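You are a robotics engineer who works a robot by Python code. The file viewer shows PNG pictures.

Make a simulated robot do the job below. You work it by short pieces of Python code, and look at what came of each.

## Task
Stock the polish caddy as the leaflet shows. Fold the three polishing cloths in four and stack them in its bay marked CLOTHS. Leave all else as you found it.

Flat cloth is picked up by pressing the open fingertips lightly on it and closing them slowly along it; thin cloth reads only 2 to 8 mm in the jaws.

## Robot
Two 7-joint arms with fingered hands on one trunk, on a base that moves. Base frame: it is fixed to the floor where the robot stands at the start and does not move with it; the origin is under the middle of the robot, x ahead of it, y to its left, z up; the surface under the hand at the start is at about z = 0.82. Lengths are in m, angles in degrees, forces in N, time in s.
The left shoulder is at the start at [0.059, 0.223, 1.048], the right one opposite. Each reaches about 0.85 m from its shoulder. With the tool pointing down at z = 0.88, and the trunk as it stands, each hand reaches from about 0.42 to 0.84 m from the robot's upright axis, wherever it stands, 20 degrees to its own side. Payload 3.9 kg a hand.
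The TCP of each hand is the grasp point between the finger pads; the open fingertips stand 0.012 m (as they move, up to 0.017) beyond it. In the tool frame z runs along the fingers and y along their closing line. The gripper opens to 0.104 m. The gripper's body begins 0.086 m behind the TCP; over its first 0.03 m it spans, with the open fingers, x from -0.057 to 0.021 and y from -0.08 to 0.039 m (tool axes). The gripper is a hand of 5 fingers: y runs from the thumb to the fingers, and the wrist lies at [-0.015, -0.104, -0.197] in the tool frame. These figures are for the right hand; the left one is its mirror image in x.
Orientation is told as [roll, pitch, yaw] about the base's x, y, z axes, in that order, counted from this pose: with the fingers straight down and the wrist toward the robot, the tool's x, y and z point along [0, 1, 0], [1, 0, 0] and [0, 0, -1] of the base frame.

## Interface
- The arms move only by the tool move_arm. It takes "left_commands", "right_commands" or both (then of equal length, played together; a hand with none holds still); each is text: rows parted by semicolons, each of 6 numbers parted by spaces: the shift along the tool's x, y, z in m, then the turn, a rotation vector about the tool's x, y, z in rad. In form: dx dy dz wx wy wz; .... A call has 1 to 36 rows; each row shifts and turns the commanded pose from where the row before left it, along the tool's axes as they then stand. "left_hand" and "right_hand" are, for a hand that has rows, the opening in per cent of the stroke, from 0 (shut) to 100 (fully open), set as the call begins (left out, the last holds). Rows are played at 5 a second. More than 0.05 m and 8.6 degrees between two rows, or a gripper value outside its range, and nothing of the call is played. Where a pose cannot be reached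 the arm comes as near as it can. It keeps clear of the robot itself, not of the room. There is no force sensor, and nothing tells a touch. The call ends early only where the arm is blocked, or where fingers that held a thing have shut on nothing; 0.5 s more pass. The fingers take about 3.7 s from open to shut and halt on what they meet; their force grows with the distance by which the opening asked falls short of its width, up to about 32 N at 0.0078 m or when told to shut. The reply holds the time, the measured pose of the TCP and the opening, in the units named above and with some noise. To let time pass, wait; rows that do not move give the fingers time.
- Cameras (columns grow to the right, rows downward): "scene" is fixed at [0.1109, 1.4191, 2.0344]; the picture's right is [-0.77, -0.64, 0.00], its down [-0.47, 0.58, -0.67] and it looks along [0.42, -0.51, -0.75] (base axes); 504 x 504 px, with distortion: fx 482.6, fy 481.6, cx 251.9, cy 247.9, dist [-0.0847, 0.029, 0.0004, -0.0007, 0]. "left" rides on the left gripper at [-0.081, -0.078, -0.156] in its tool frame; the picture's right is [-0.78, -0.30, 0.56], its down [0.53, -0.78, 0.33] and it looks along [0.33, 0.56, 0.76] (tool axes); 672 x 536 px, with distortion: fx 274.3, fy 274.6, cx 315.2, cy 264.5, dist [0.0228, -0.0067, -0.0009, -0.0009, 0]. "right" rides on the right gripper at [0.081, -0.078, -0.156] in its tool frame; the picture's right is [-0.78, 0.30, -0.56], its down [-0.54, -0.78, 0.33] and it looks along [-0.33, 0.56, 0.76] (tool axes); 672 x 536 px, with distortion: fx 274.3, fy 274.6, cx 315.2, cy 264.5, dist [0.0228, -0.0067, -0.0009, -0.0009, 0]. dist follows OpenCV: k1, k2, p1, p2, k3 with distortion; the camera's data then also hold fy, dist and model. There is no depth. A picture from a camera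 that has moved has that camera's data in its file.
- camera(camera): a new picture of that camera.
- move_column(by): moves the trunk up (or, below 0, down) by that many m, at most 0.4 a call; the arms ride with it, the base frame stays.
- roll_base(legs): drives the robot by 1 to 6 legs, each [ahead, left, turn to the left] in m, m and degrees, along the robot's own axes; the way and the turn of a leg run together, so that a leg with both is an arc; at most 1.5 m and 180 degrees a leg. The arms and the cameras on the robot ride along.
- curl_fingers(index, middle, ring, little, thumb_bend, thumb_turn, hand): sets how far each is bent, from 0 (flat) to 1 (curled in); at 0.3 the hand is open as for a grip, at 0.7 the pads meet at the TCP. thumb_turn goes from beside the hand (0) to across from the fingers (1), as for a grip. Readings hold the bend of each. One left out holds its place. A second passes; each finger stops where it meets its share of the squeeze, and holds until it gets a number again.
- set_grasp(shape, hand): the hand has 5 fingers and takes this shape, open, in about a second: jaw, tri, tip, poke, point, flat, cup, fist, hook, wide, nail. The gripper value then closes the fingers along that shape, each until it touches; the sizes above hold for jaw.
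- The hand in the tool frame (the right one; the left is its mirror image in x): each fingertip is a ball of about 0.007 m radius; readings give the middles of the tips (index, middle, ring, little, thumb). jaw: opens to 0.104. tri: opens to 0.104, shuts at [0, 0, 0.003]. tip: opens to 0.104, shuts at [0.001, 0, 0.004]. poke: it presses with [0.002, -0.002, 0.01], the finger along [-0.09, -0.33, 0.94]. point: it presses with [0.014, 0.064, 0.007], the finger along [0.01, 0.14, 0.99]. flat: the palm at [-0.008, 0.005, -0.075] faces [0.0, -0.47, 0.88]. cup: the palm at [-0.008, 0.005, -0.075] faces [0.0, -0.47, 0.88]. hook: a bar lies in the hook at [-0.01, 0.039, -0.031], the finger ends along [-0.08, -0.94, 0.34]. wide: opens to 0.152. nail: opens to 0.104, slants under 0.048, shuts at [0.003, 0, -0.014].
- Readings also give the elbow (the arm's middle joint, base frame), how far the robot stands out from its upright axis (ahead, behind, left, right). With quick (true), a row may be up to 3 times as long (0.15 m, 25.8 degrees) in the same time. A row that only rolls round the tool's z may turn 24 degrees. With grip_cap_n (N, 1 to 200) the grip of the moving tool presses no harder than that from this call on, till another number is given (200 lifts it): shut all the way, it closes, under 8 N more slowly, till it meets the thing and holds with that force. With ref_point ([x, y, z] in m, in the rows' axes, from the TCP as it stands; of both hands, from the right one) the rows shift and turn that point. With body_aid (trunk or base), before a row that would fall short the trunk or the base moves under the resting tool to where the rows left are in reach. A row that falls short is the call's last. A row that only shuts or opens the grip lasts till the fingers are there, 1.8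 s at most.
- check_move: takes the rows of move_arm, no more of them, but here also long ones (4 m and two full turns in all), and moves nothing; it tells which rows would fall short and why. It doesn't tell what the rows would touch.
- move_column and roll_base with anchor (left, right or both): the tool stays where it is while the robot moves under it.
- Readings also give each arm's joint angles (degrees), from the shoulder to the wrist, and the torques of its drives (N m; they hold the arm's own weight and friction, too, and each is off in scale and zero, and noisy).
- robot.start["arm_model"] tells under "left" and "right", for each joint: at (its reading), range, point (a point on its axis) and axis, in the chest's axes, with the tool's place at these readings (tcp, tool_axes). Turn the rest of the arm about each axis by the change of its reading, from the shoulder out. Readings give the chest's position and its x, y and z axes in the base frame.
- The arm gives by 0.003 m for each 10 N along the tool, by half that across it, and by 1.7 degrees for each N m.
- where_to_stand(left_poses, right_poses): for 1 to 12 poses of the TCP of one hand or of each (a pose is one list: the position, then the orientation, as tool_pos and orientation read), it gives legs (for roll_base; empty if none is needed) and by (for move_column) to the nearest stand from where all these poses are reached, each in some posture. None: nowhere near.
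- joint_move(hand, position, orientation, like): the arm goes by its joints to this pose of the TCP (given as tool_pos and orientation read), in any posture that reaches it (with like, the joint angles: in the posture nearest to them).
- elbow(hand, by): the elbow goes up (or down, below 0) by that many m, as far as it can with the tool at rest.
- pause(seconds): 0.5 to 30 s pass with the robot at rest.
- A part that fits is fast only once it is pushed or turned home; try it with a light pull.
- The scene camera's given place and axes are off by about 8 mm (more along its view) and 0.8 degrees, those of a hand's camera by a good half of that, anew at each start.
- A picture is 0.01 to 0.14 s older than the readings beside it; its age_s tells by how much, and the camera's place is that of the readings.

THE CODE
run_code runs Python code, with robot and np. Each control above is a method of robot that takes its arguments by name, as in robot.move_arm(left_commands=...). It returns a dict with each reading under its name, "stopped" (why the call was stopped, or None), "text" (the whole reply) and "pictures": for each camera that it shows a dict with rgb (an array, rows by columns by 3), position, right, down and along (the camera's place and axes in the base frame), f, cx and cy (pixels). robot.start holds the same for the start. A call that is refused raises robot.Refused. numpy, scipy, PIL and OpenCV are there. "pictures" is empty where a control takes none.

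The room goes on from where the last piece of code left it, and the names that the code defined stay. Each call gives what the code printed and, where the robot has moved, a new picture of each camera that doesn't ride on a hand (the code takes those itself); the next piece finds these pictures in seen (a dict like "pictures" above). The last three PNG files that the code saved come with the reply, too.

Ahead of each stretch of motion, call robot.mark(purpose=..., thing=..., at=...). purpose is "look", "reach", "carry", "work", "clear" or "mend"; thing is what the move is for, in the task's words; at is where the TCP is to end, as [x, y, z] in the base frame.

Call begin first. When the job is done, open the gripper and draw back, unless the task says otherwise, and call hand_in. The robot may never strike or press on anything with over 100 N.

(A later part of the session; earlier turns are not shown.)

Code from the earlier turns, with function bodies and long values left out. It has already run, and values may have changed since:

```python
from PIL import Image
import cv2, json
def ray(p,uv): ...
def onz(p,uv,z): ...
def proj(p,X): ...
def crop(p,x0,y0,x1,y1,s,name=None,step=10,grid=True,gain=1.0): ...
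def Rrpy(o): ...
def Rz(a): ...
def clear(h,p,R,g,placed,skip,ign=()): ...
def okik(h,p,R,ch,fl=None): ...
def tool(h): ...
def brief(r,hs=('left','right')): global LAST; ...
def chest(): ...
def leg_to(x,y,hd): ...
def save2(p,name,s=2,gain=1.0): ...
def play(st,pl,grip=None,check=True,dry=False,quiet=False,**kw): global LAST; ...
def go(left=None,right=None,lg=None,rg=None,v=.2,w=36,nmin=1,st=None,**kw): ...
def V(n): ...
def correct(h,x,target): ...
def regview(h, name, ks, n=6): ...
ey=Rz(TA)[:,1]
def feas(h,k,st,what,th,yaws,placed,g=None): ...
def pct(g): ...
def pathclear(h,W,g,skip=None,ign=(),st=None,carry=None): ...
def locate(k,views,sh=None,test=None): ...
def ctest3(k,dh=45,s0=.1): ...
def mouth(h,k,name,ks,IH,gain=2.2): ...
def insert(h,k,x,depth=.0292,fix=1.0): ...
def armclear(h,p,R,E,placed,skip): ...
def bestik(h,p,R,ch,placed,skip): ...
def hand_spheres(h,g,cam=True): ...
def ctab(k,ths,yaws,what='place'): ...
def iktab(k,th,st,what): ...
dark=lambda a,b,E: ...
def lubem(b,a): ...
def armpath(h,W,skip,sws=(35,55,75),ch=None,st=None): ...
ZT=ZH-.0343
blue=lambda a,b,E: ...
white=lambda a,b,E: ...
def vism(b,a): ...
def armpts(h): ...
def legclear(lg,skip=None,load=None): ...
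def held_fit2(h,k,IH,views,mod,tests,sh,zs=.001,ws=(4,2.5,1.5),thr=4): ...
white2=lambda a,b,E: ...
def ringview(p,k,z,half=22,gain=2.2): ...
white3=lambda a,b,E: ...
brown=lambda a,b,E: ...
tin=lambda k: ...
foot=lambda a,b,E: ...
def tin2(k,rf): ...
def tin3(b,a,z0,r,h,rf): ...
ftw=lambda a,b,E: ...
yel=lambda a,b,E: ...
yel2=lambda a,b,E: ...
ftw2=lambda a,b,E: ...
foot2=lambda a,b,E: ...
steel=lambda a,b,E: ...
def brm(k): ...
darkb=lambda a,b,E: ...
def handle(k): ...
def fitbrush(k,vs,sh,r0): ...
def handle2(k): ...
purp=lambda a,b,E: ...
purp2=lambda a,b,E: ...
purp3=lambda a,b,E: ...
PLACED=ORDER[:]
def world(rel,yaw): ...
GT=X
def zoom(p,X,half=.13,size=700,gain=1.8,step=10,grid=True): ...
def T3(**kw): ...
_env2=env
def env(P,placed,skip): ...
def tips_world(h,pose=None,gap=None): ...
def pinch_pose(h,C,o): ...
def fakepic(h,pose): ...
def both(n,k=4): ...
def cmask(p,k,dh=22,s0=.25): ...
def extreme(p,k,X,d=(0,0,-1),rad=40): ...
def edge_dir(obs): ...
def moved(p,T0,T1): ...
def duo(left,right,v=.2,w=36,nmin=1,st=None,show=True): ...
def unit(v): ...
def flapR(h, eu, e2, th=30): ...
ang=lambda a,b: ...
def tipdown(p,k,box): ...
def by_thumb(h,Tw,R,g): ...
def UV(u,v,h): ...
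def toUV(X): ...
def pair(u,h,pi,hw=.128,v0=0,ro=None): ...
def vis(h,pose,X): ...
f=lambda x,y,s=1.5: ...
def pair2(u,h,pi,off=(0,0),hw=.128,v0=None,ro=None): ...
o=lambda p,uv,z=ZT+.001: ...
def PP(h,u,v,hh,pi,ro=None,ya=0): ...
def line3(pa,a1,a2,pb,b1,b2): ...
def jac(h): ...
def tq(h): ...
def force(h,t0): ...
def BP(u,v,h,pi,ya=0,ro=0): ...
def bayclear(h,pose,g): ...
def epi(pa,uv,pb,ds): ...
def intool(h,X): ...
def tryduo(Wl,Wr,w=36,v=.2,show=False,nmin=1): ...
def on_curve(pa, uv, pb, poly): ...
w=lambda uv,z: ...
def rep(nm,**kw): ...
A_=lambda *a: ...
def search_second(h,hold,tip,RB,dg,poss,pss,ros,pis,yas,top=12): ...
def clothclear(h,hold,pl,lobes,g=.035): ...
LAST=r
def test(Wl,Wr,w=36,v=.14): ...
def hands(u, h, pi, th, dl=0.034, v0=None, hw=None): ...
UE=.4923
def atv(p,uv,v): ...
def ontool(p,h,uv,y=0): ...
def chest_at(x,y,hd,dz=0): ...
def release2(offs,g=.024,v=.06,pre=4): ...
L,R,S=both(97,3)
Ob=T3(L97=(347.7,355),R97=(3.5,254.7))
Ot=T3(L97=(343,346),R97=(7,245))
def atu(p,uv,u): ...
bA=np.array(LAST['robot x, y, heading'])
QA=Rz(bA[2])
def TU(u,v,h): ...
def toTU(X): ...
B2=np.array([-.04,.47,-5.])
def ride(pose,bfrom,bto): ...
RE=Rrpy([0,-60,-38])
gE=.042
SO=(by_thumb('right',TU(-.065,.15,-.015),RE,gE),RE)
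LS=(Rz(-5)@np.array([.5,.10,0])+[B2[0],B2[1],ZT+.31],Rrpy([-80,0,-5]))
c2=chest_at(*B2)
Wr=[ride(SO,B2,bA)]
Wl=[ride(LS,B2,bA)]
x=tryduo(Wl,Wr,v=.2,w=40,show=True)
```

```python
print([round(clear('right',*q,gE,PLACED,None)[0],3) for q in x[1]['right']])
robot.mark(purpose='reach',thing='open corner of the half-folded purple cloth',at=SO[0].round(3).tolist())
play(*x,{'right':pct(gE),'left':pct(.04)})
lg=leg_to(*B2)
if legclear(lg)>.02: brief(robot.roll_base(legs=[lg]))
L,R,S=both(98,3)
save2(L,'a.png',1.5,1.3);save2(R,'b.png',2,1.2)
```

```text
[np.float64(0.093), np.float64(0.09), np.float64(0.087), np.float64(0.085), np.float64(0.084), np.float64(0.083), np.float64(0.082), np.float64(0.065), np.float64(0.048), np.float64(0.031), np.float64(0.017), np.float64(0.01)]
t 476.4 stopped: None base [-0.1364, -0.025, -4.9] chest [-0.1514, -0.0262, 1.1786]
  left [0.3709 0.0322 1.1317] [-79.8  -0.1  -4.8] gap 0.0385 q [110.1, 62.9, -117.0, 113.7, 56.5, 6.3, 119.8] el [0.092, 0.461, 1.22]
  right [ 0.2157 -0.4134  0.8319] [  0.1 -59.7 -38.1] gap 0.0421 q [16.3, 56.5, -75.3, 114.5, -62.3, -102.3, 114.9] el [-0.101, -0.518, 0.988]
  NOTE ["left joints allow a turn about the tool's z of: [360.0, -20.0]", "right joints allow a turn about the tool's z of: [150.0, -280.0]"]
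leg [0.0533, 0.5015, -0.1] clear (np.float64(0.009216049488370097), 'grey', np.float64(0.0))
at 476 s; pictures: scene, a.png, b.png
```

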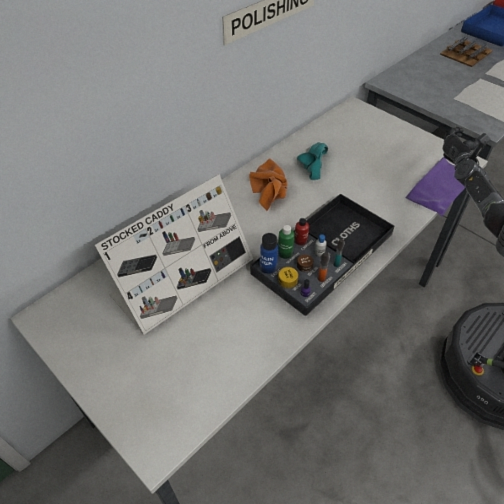

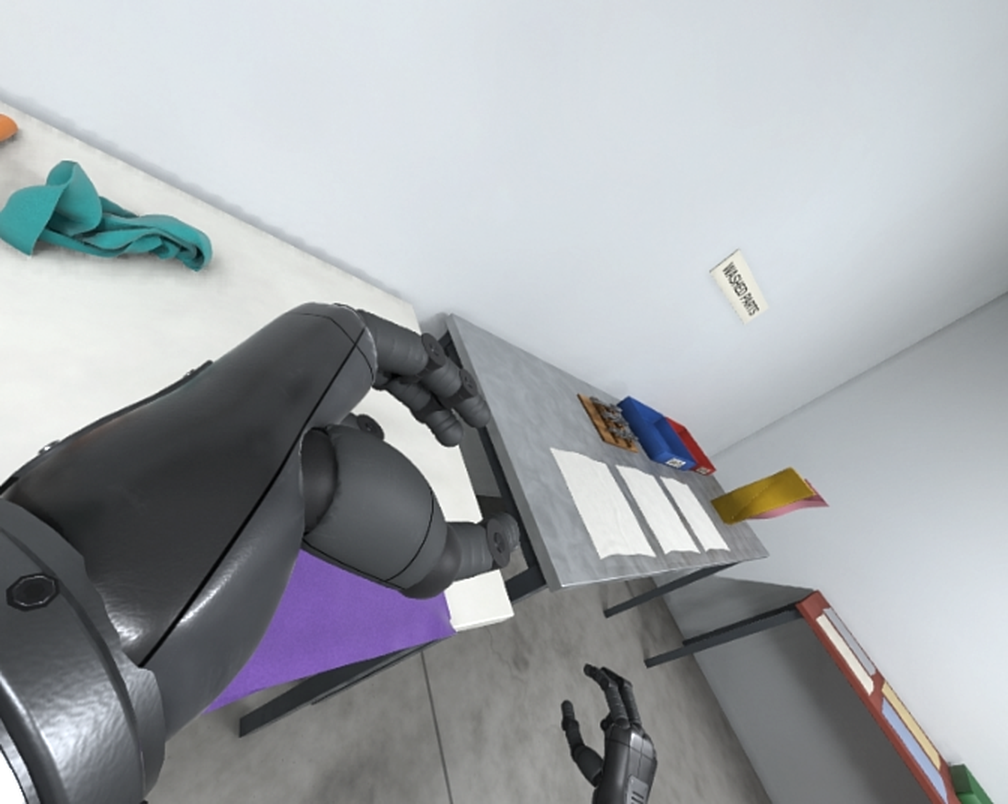

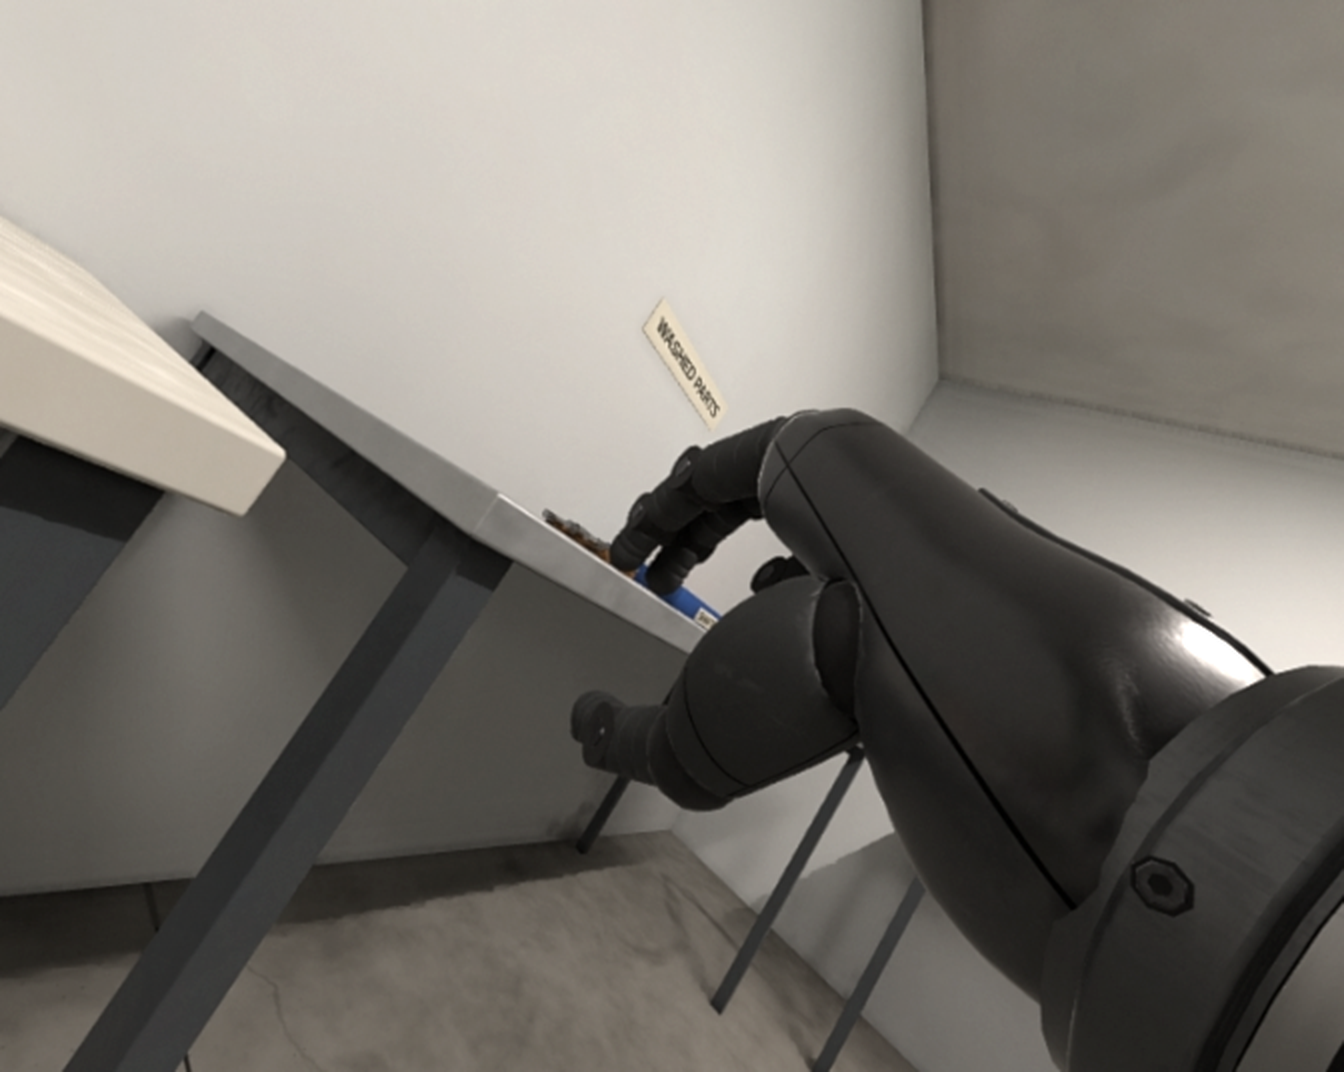

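```python
_env_old=env
def env(P,placed,skip):
    D=_env2(P,placed,skip);v=(P-GT)@ey;u=.30-P[:,0];D['grey']=np.sqrt(np.maximum(P[:,2]-GT[2],0)**2+np.maximum(v,0)**2+np.maximum(u,0)**2);return D
print(GT)
if legclear(lg)>.02: brief(robot.roll_base(legs=[lg]))
L,R,S=both(98,3)
save2(L,'a.png',1.5,1.3);save2(R,'b.png',2,1.2)
```

```text
[ 0.9993 -0.5147  0.8411]
leg [0.0533, 0.5015, -0.1] clear (np.float64(0.04256506235136962), 'table', np.float64(1.0))
t 479.6 stopped: None base [-0.0381, 0.4665, -5.1] chest [-0.0542, 0.464, 1.1786]
  left [0.4679 0.5209 1.1314] [-79.7  -0.1  -5. ] gap 0.0385 q [109.7, 62.9, -116.6, 113.8, 56.6, 6.1, 119.5] el [0.19, 0.952, 1.219]
  right [0.3123 0.0762 0.8319] [  0.1 -59.7 -38.3] gap 0.0421 q [16.3, 56.5, -75.3, 114.5, -62.3, -102.3, 114.8] el [-0.005, -0.027, 0.988]
at 480 s; pictures: scene, a.png, b.png
```

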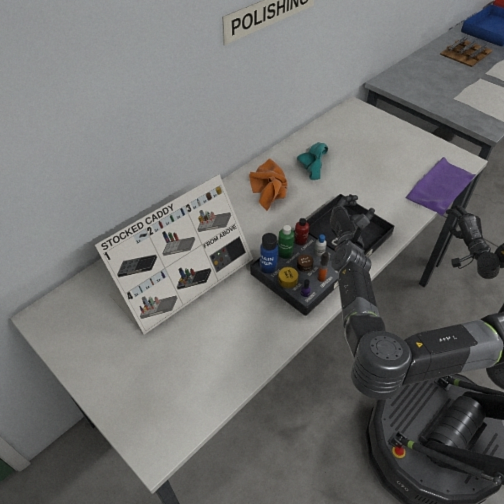

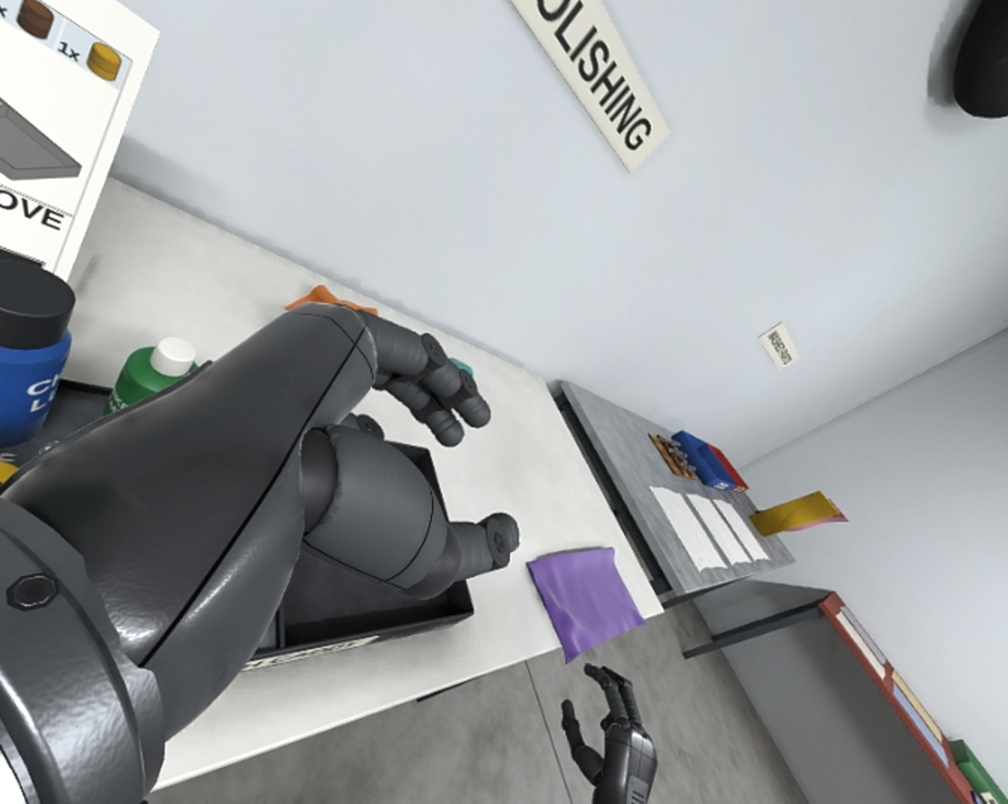

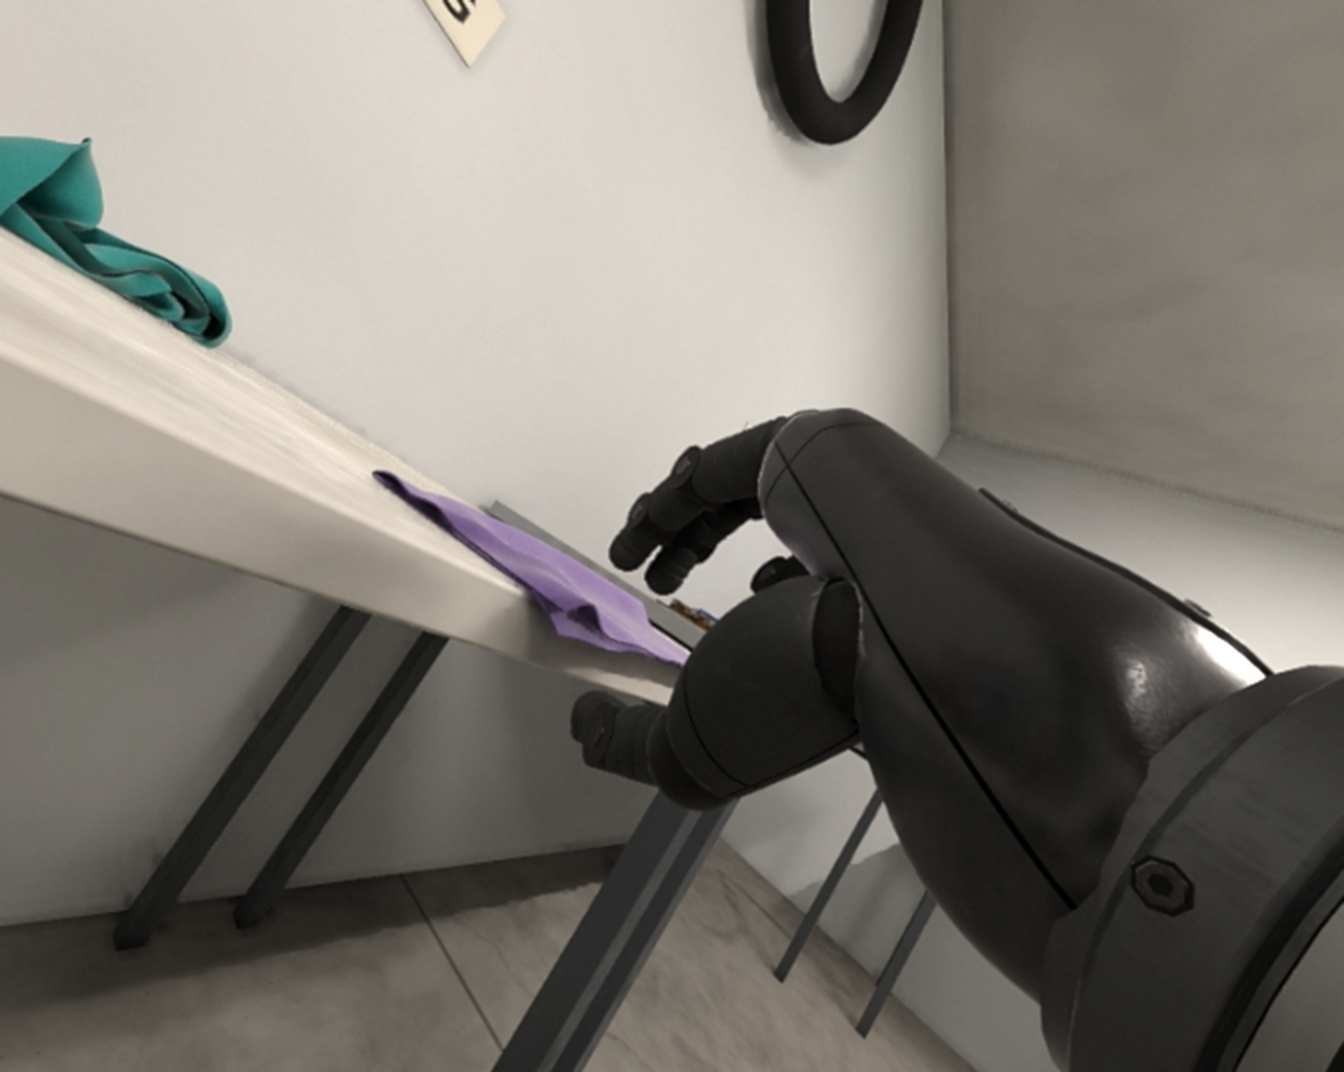

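```python
print(proj(R,Ob),proj(R,Ot),proj(L,Ob),proj(S,Ob))
im=crop(R,230,260,350,350,10,None,gain=1.3)
for X in(Ob,Ot,TU(0,.128,0),TU(0,.2,0),TU(0,.1,-.028)): uv=proj(R,X);cv2.circle(im,(int((uv[0]-230)*10),int((uv[1]-260)*10)),4,(0,255,0),1)
Image.fromarray(im).save('a.png')
im=crop(L,340,400,440,500,10,None,gain=1.3)
for X in[Ob,Ot,TU(0,.128,0),TU(0,.2,0)]+list(tips_world('right')): uv=proj(L,X);cv2.circle(im,(int((uv[0]-340)*10),int((uv[1]-400)*10)),4,(0,255,0),1)
Image.fromarray(im).save('b.png')
```

```text
[278.8136 317.1135] [283.735 304.771] [376.88   442.9696] [441.5374 216.3498]
at 480 s; pictures: a.png, b.png
```

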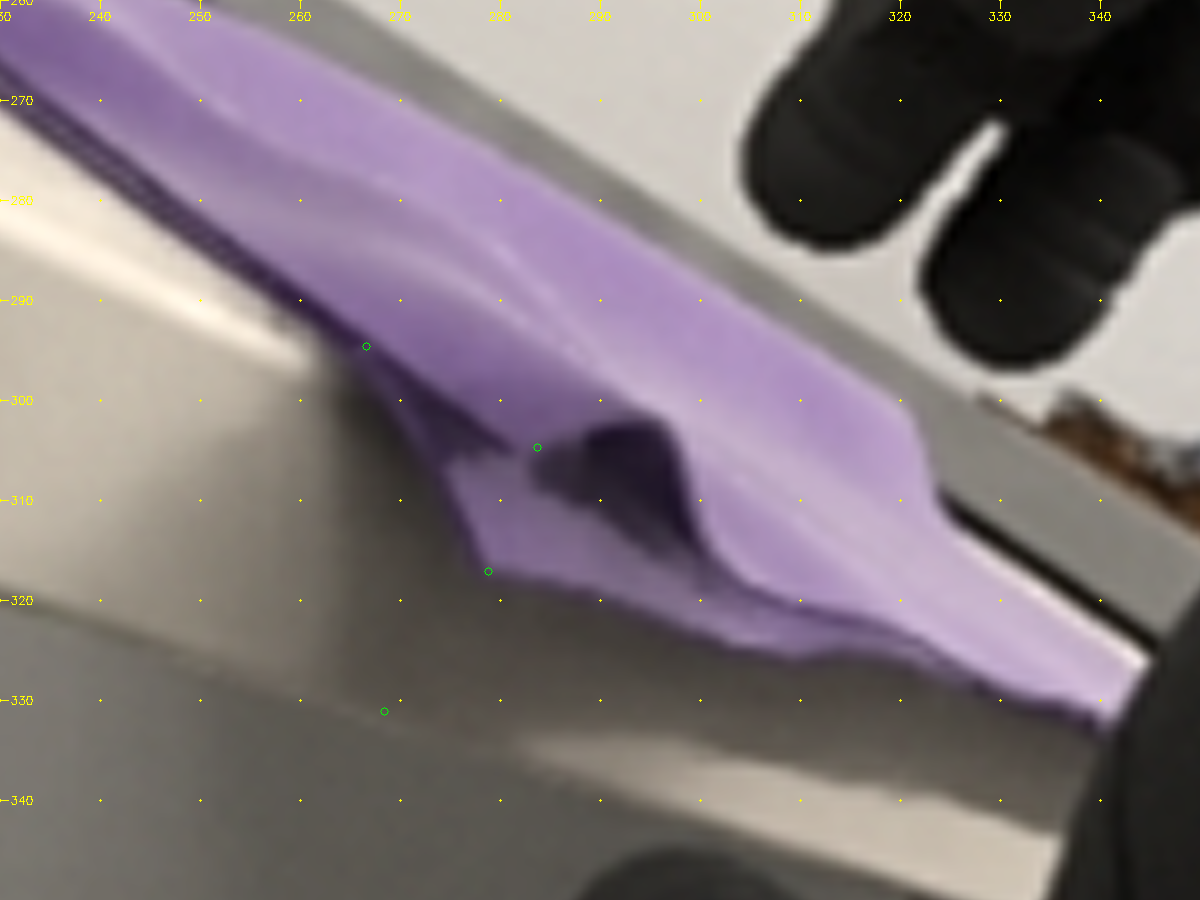

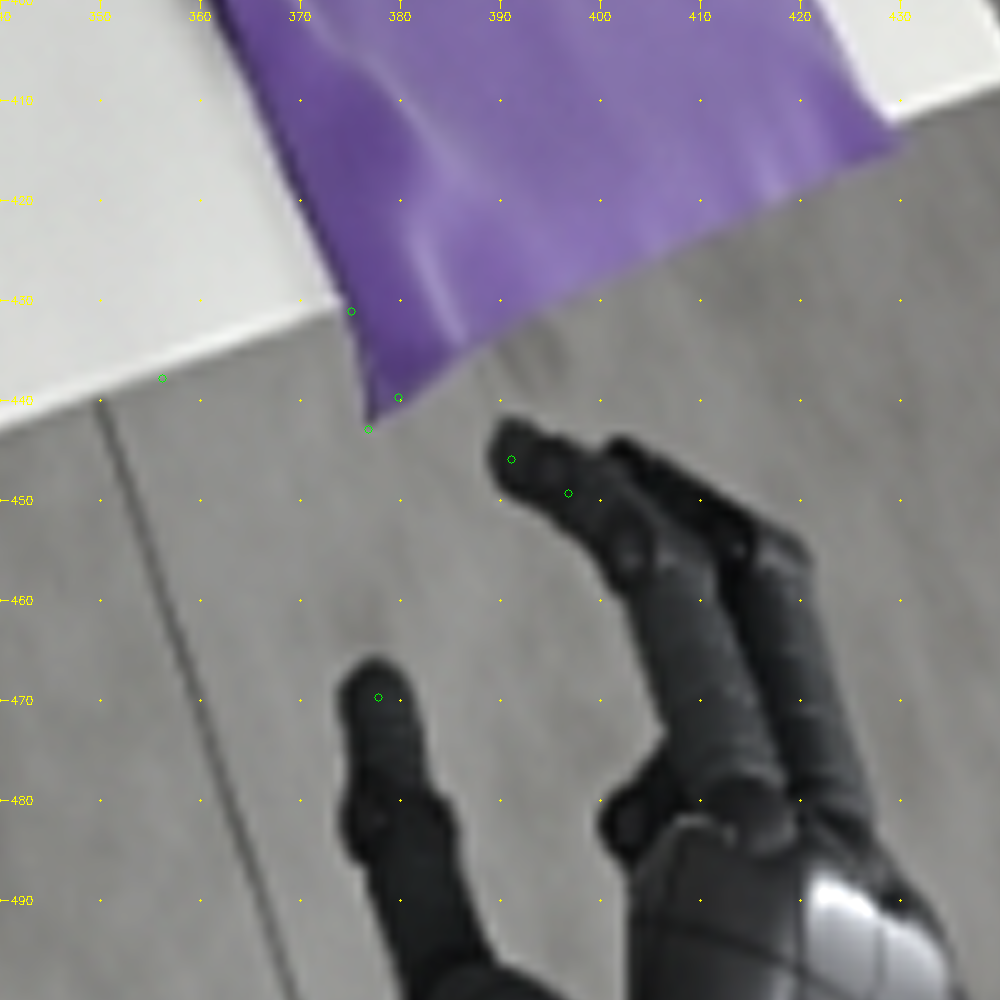

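```python
W=[(by_thumb('right',TU(*t),RE,gE),RE) for t in[(-.04,.129,-.023),(-.016,.113,-.021),(-.0125,.109,-.004),(-.0095,.107,.009),(-.001,.104,.012)]]
pl=go(right=W,v=.035,dry=True)
print([toTU(tips_world('right',q,gE)[2]).round(3).tolist() for q in pl['right']])
robot.mark(purpose='reach',thing='open corner of the half-folded purple cloth',at=W[-1][0].round(3).tolist())
go(right=W,v=.035)
L,R,S=both(99,3)
crop(R,180,220,400,400,7,'a.png',gain=1.4);crop(L,340,390,440,490,10,'b.png',gain=1.3)
```

```text
in reach, rows 16
[[-0.062, 0.144, -0.017], [-0.057, 0.141, -0.019], [-0.052, 0.137, -0.021], [-0.046, 0.133, -0.022], [-0.041, 0.129, -0.023], [-0.035, 0.125, -0.023], [-0.029, 0.122, -0.023], [-0.023, 0.118, -0.022], [-0.017, 0.114, -0.021], [-0.015, 0.111, -0.016], [-0.014, 0.11, -0.01], [-0.012, 0.109, -0.003], [-0.011, 0.108, 0.004], [-0.009, 0.106, 0.01], [-0.004, 0.105, 0.012], [-0.001, 0.104, 0.012]]
t 483.0 stopped: None base [-0.0381, 0.4665, -5.1] chest [-0.054, 0.4651, 1.1786]
  right [0.3715 0.0307 0.8601] [ -0.  -60.2 -38.2] gap 0.0421 q [21.7, 60.3, -69.1, 111.2, -54.8, -92.1, 115.6] el [0.008, -0.041, 1.012]
  NOTE ["right joints allow a turn about the tool's z of: [170.0, -100.0]"]
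at 483 s; pictures: scene, a.png, b.png
```

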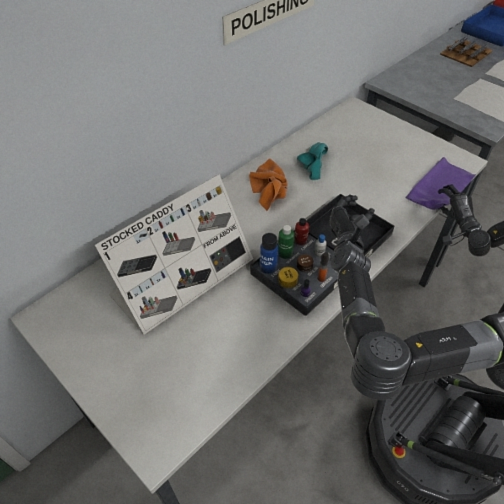

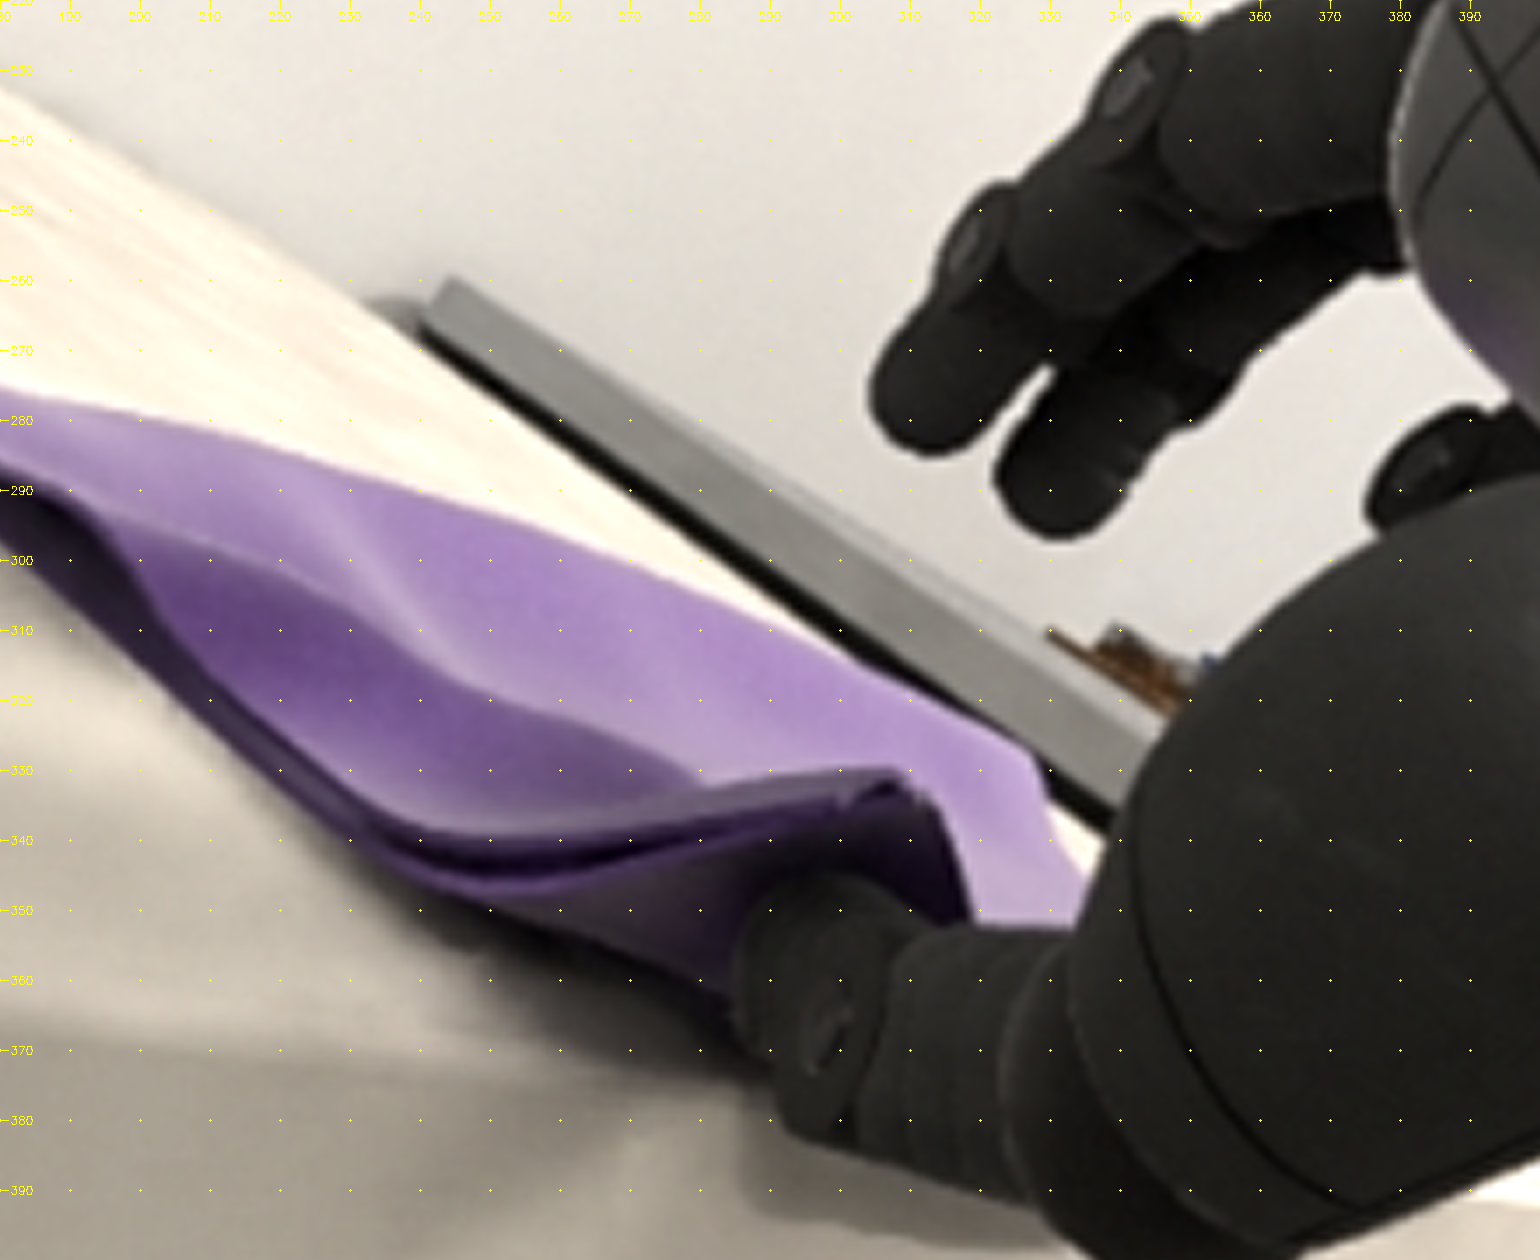

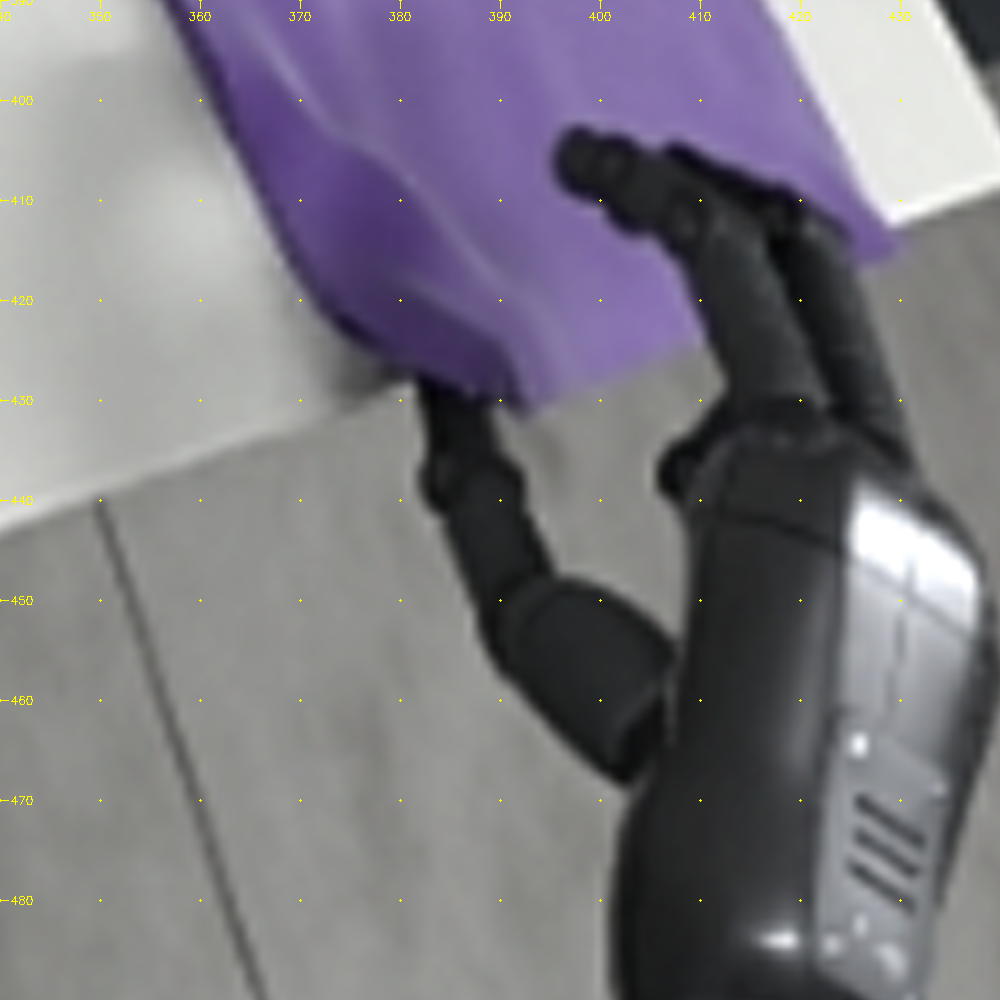

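```python
tw=tips_world('right');print(proj(L,tw),proj(R,tw),[toTU(t).round(3) for t in tw])
Lpoly=np.array([(365,407),(368,415),(371,421),(376,425),(381,428),(386,429.5),(391,431),(394,431.5),(400,429)])+[0.3,0.7]
for uv in[(230,337),(250,347),(275,342),(300,335),(308,332),(315,338),(319,350)]:
    X,e=on_curve(R,uv,L,Lpoly);print(uv,toTU(X).round(3),intool('right',X).round(3),round(e,1))
```

```text
[[397.5117 406.5532]
 [402.6745 409.9198]
 [384.8992 428.528 ]] [[311.0765 275.3382]
 [329.3895 286.4235]
 [296.1422 356.8547]] [array([0.028, 0.097, 0.06 ]), array([0.019, 0.083, 0.06 ]), array([-0.001,  0.105,  0.011])]
(230, 337) [0.027 0.134 0.002] [ 0.039 -0.034  0.014] 0.0
(250, 347) [0.014 0.129 0.004] [ 0.028 -0.036  0.006] 0.1
(275, 342) [0.002 0.127 0.015] [ 0.02  -0.03  -0.007] 0.1
(300, 335) [-0.006  0.122  0.026] [ 0.011 -0.023 -0.016] 0.0
(308, 332) [-0.009  0.121  0.03 ] [ 0.009 -0.021 -0.019] 0.1
(315, 338) [-0.01   0.114  0.028] [ 0.002 -0.02  -0.016] 0.1
(319, 350) [-0.011  0.103  0.023] [-0.008 -0.023 -0.009] 0.1
at 483 s; pictures: none, as the robot has not moved
```

```python
def close_follow(h,dy=-.012,dz=.005,n=8,cap=20):
    p0,R0=tool(h);d=R0@np.array([0,dy,dz]);pl={h:[(p0+d*(i+1)/n,R0) for i in range(n)]}
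    return play({h:(p0,R0)},pl,{h:0},grip_cap_n=cap)
robot.mark(purpose='reach',thing='open corner of the half-folded purple cloth',at=tool('right')[0].round(3).tolist())
close_follow('right');brief(robot.pause(seconds=.5),('right',));print(LAST['right_fingertips'])
L,R,S=both(100,3)
crop(R,180,220,400,400,7,'a.png',gain=1.4);crop(L,340,390,440,490,10,'b.png',gain=1.3)
```

```text
t 485.2 stopped: None base [-0.0381, 0.4665, -5.1] chest [-0.0543, 0.4652, 1.1795]
  right [0.3699 0.0317 0.8476] [ -0.1 -60.2 -38.1] gap 0.0 q [22.3, 59.2, -71.3, 108.9, -55.4, -92.6, 117.3] el [0.011, -0.037, 1.008]
  NOTE ["right joints allow a turn about the tool's z of: [170.0, -100.0]"]
t 485.8 stopped: None base [-0.0381, 0.4665, -5.1] chest [-0.0543, 0.4652, 1.1795]
  right [0.3701 0.0318 0.8475] [ -0.1 -60.2 -38.1] gap 0.0 q [22.3, 59.2, -71.3, 108.9, -55.4, -92.6, 117.3] el [0.011, -0.037, 1.008]
[[0.0082, 0.0002, 0.0027], [-0.0091, 0.0004, 0.0055], [-0.0257, -0.0071, -0.0591], [-0.036, -0.0082, -0.0665], [-0.0007, -0.0109, 0.004]]
at 486 s; pictures: scene, a.png, b.png
```

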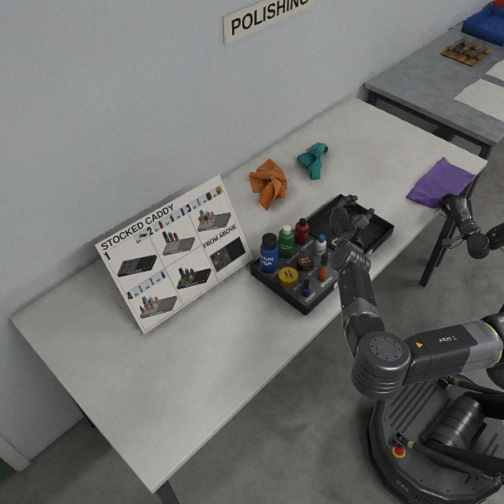

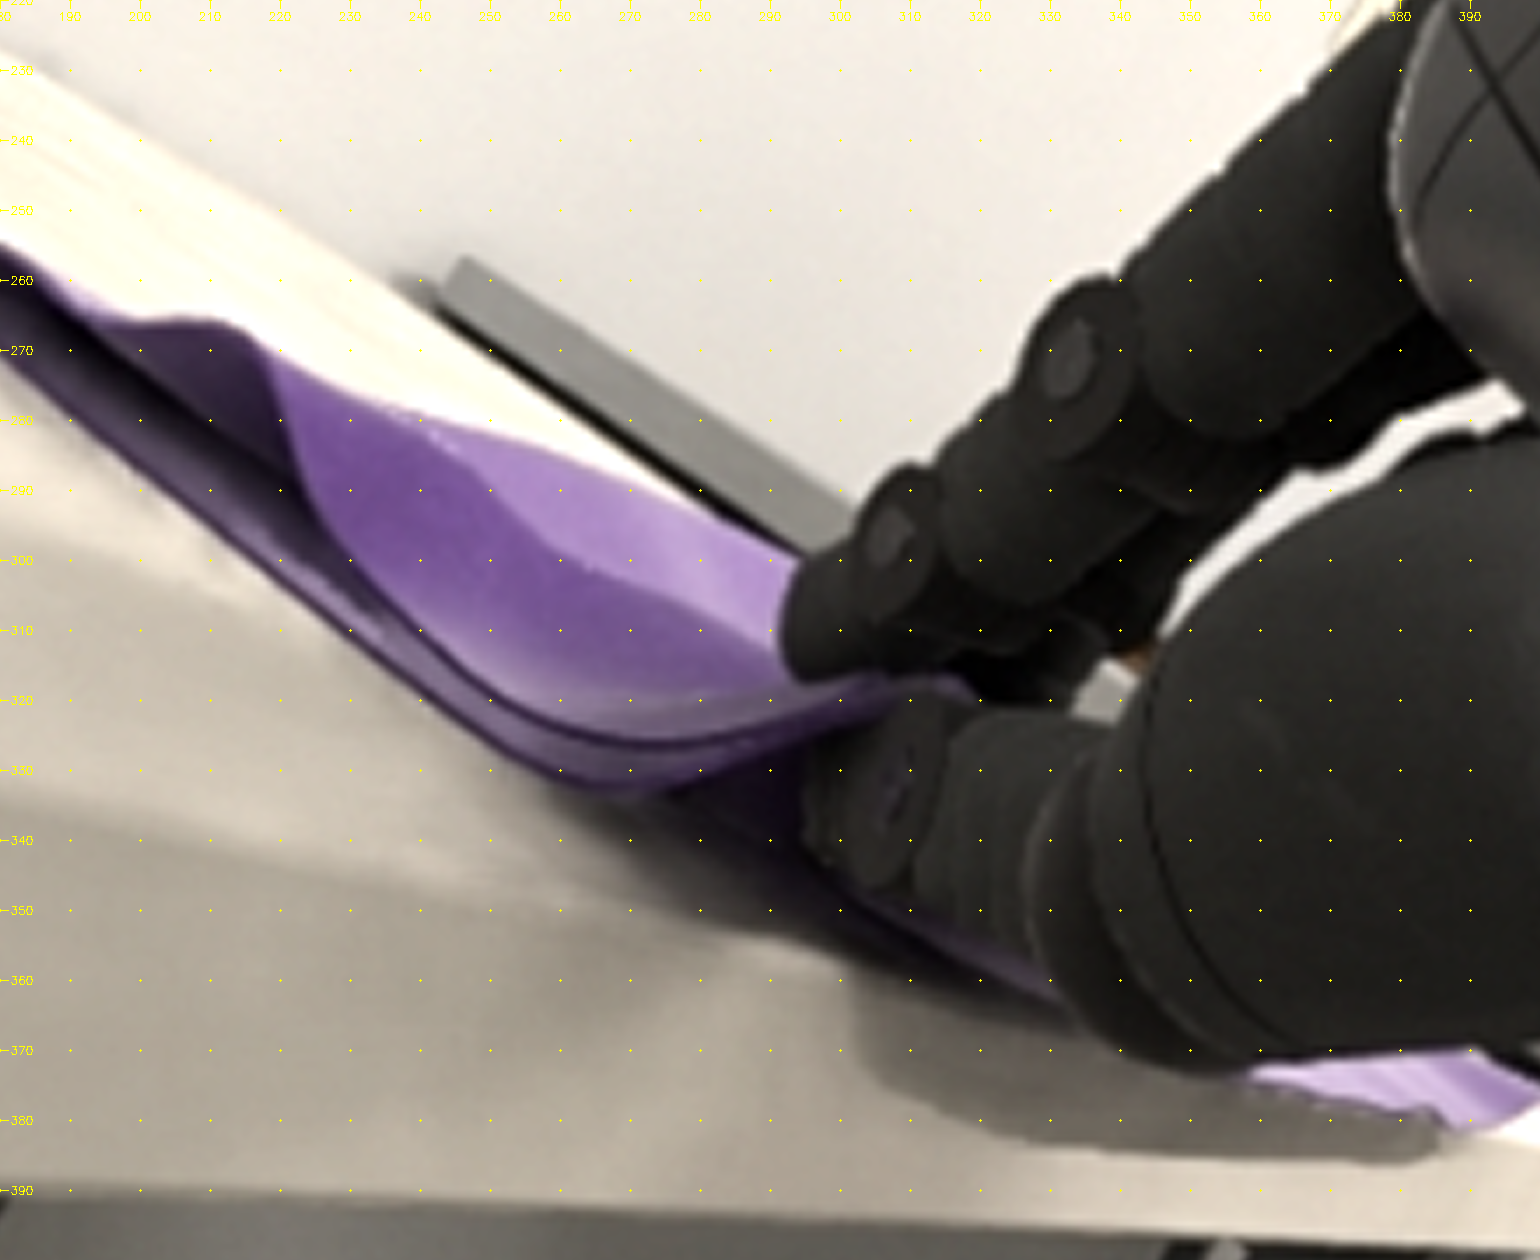

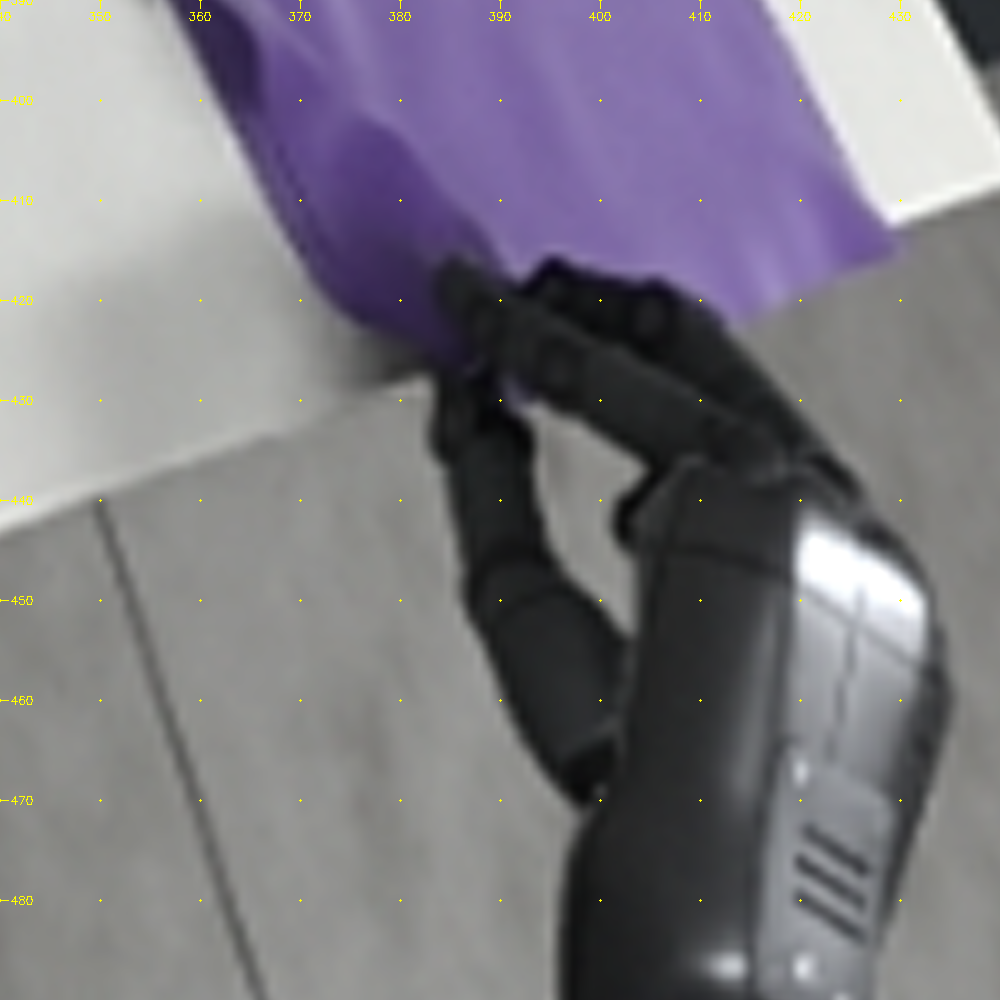

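```python
W=[((0.395,0.02,0.92),[6,-48,-38]),((0.45,0.04,1.05),[18,-26,-30]),((0.51,0.12,1.18),[26,-11,-18]),((0.55,0.24,1.25),[30,-5,-10])]
pl=go(right=W,v=.12,dry=True);ch=chest();print([round(okik('right',*q,ch,0)) for q in pl['right']])
robot.mark(purpose='carry',thing='half-folded purple polishing cloth',at=[0.55,0.24,1.25])
go(right=W,v=.12);brief(robot.pause(seconds=3))
L,R,S=both(101,3);lp=tool('right')[0]
save2(L,'a.png',2,1.3);save2(R,'b.png',2);crop(S,320,60,460,240,7,'c.png',gain=1.4)
```

```text
in reach, rows 24
[30, 29, 25, 21, 19, 17, 17, 18, 20, 23, 26, 29, 30, 30, 30, 30, 30, 30, 30, 30, 30, 30, 30, 30]
t 491.9 stopped: None base [-0.0381, 0.4665, -5.1] chest [-0.0522, 0.4655, 1.1764]
  right [0.5496 0.2404 1.2499] [ 29.9  -4.9 -10. ] gap 0.0 q [94.6, 36.3, -48.1, 79.8, 71.3, -83.7, 51.3] el [0.221, 0.034, 1.201]
  NOTE ["right joints allow a turn about the tool's z of: [90.0, -90.0]"]
t 495.5 stopped: None base [-0.0381, 0.4665, -5.1] chest [-0.0521, 0.4656, 1.1764]
  left [0.4692 0.5228 1.1309] [-79.8  -0.   -4.9] gap 0.0385 q [110.5, 63.0, -116.9, 114.0, 56.5, 6.0, 119.9] el [0.189, 0.952, 1.219]
  right [0.5496 0.2405 1.2498] [ 29.9  -4.9 -10. ] gap 0.0 q [94.6, 36.3, -48.1, 79.8, 71.3, -83.7, 51.4] el [0.221, 0.034, 1.2]
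at 496 s; pictures: scene, a.png, b.png, c.png
```

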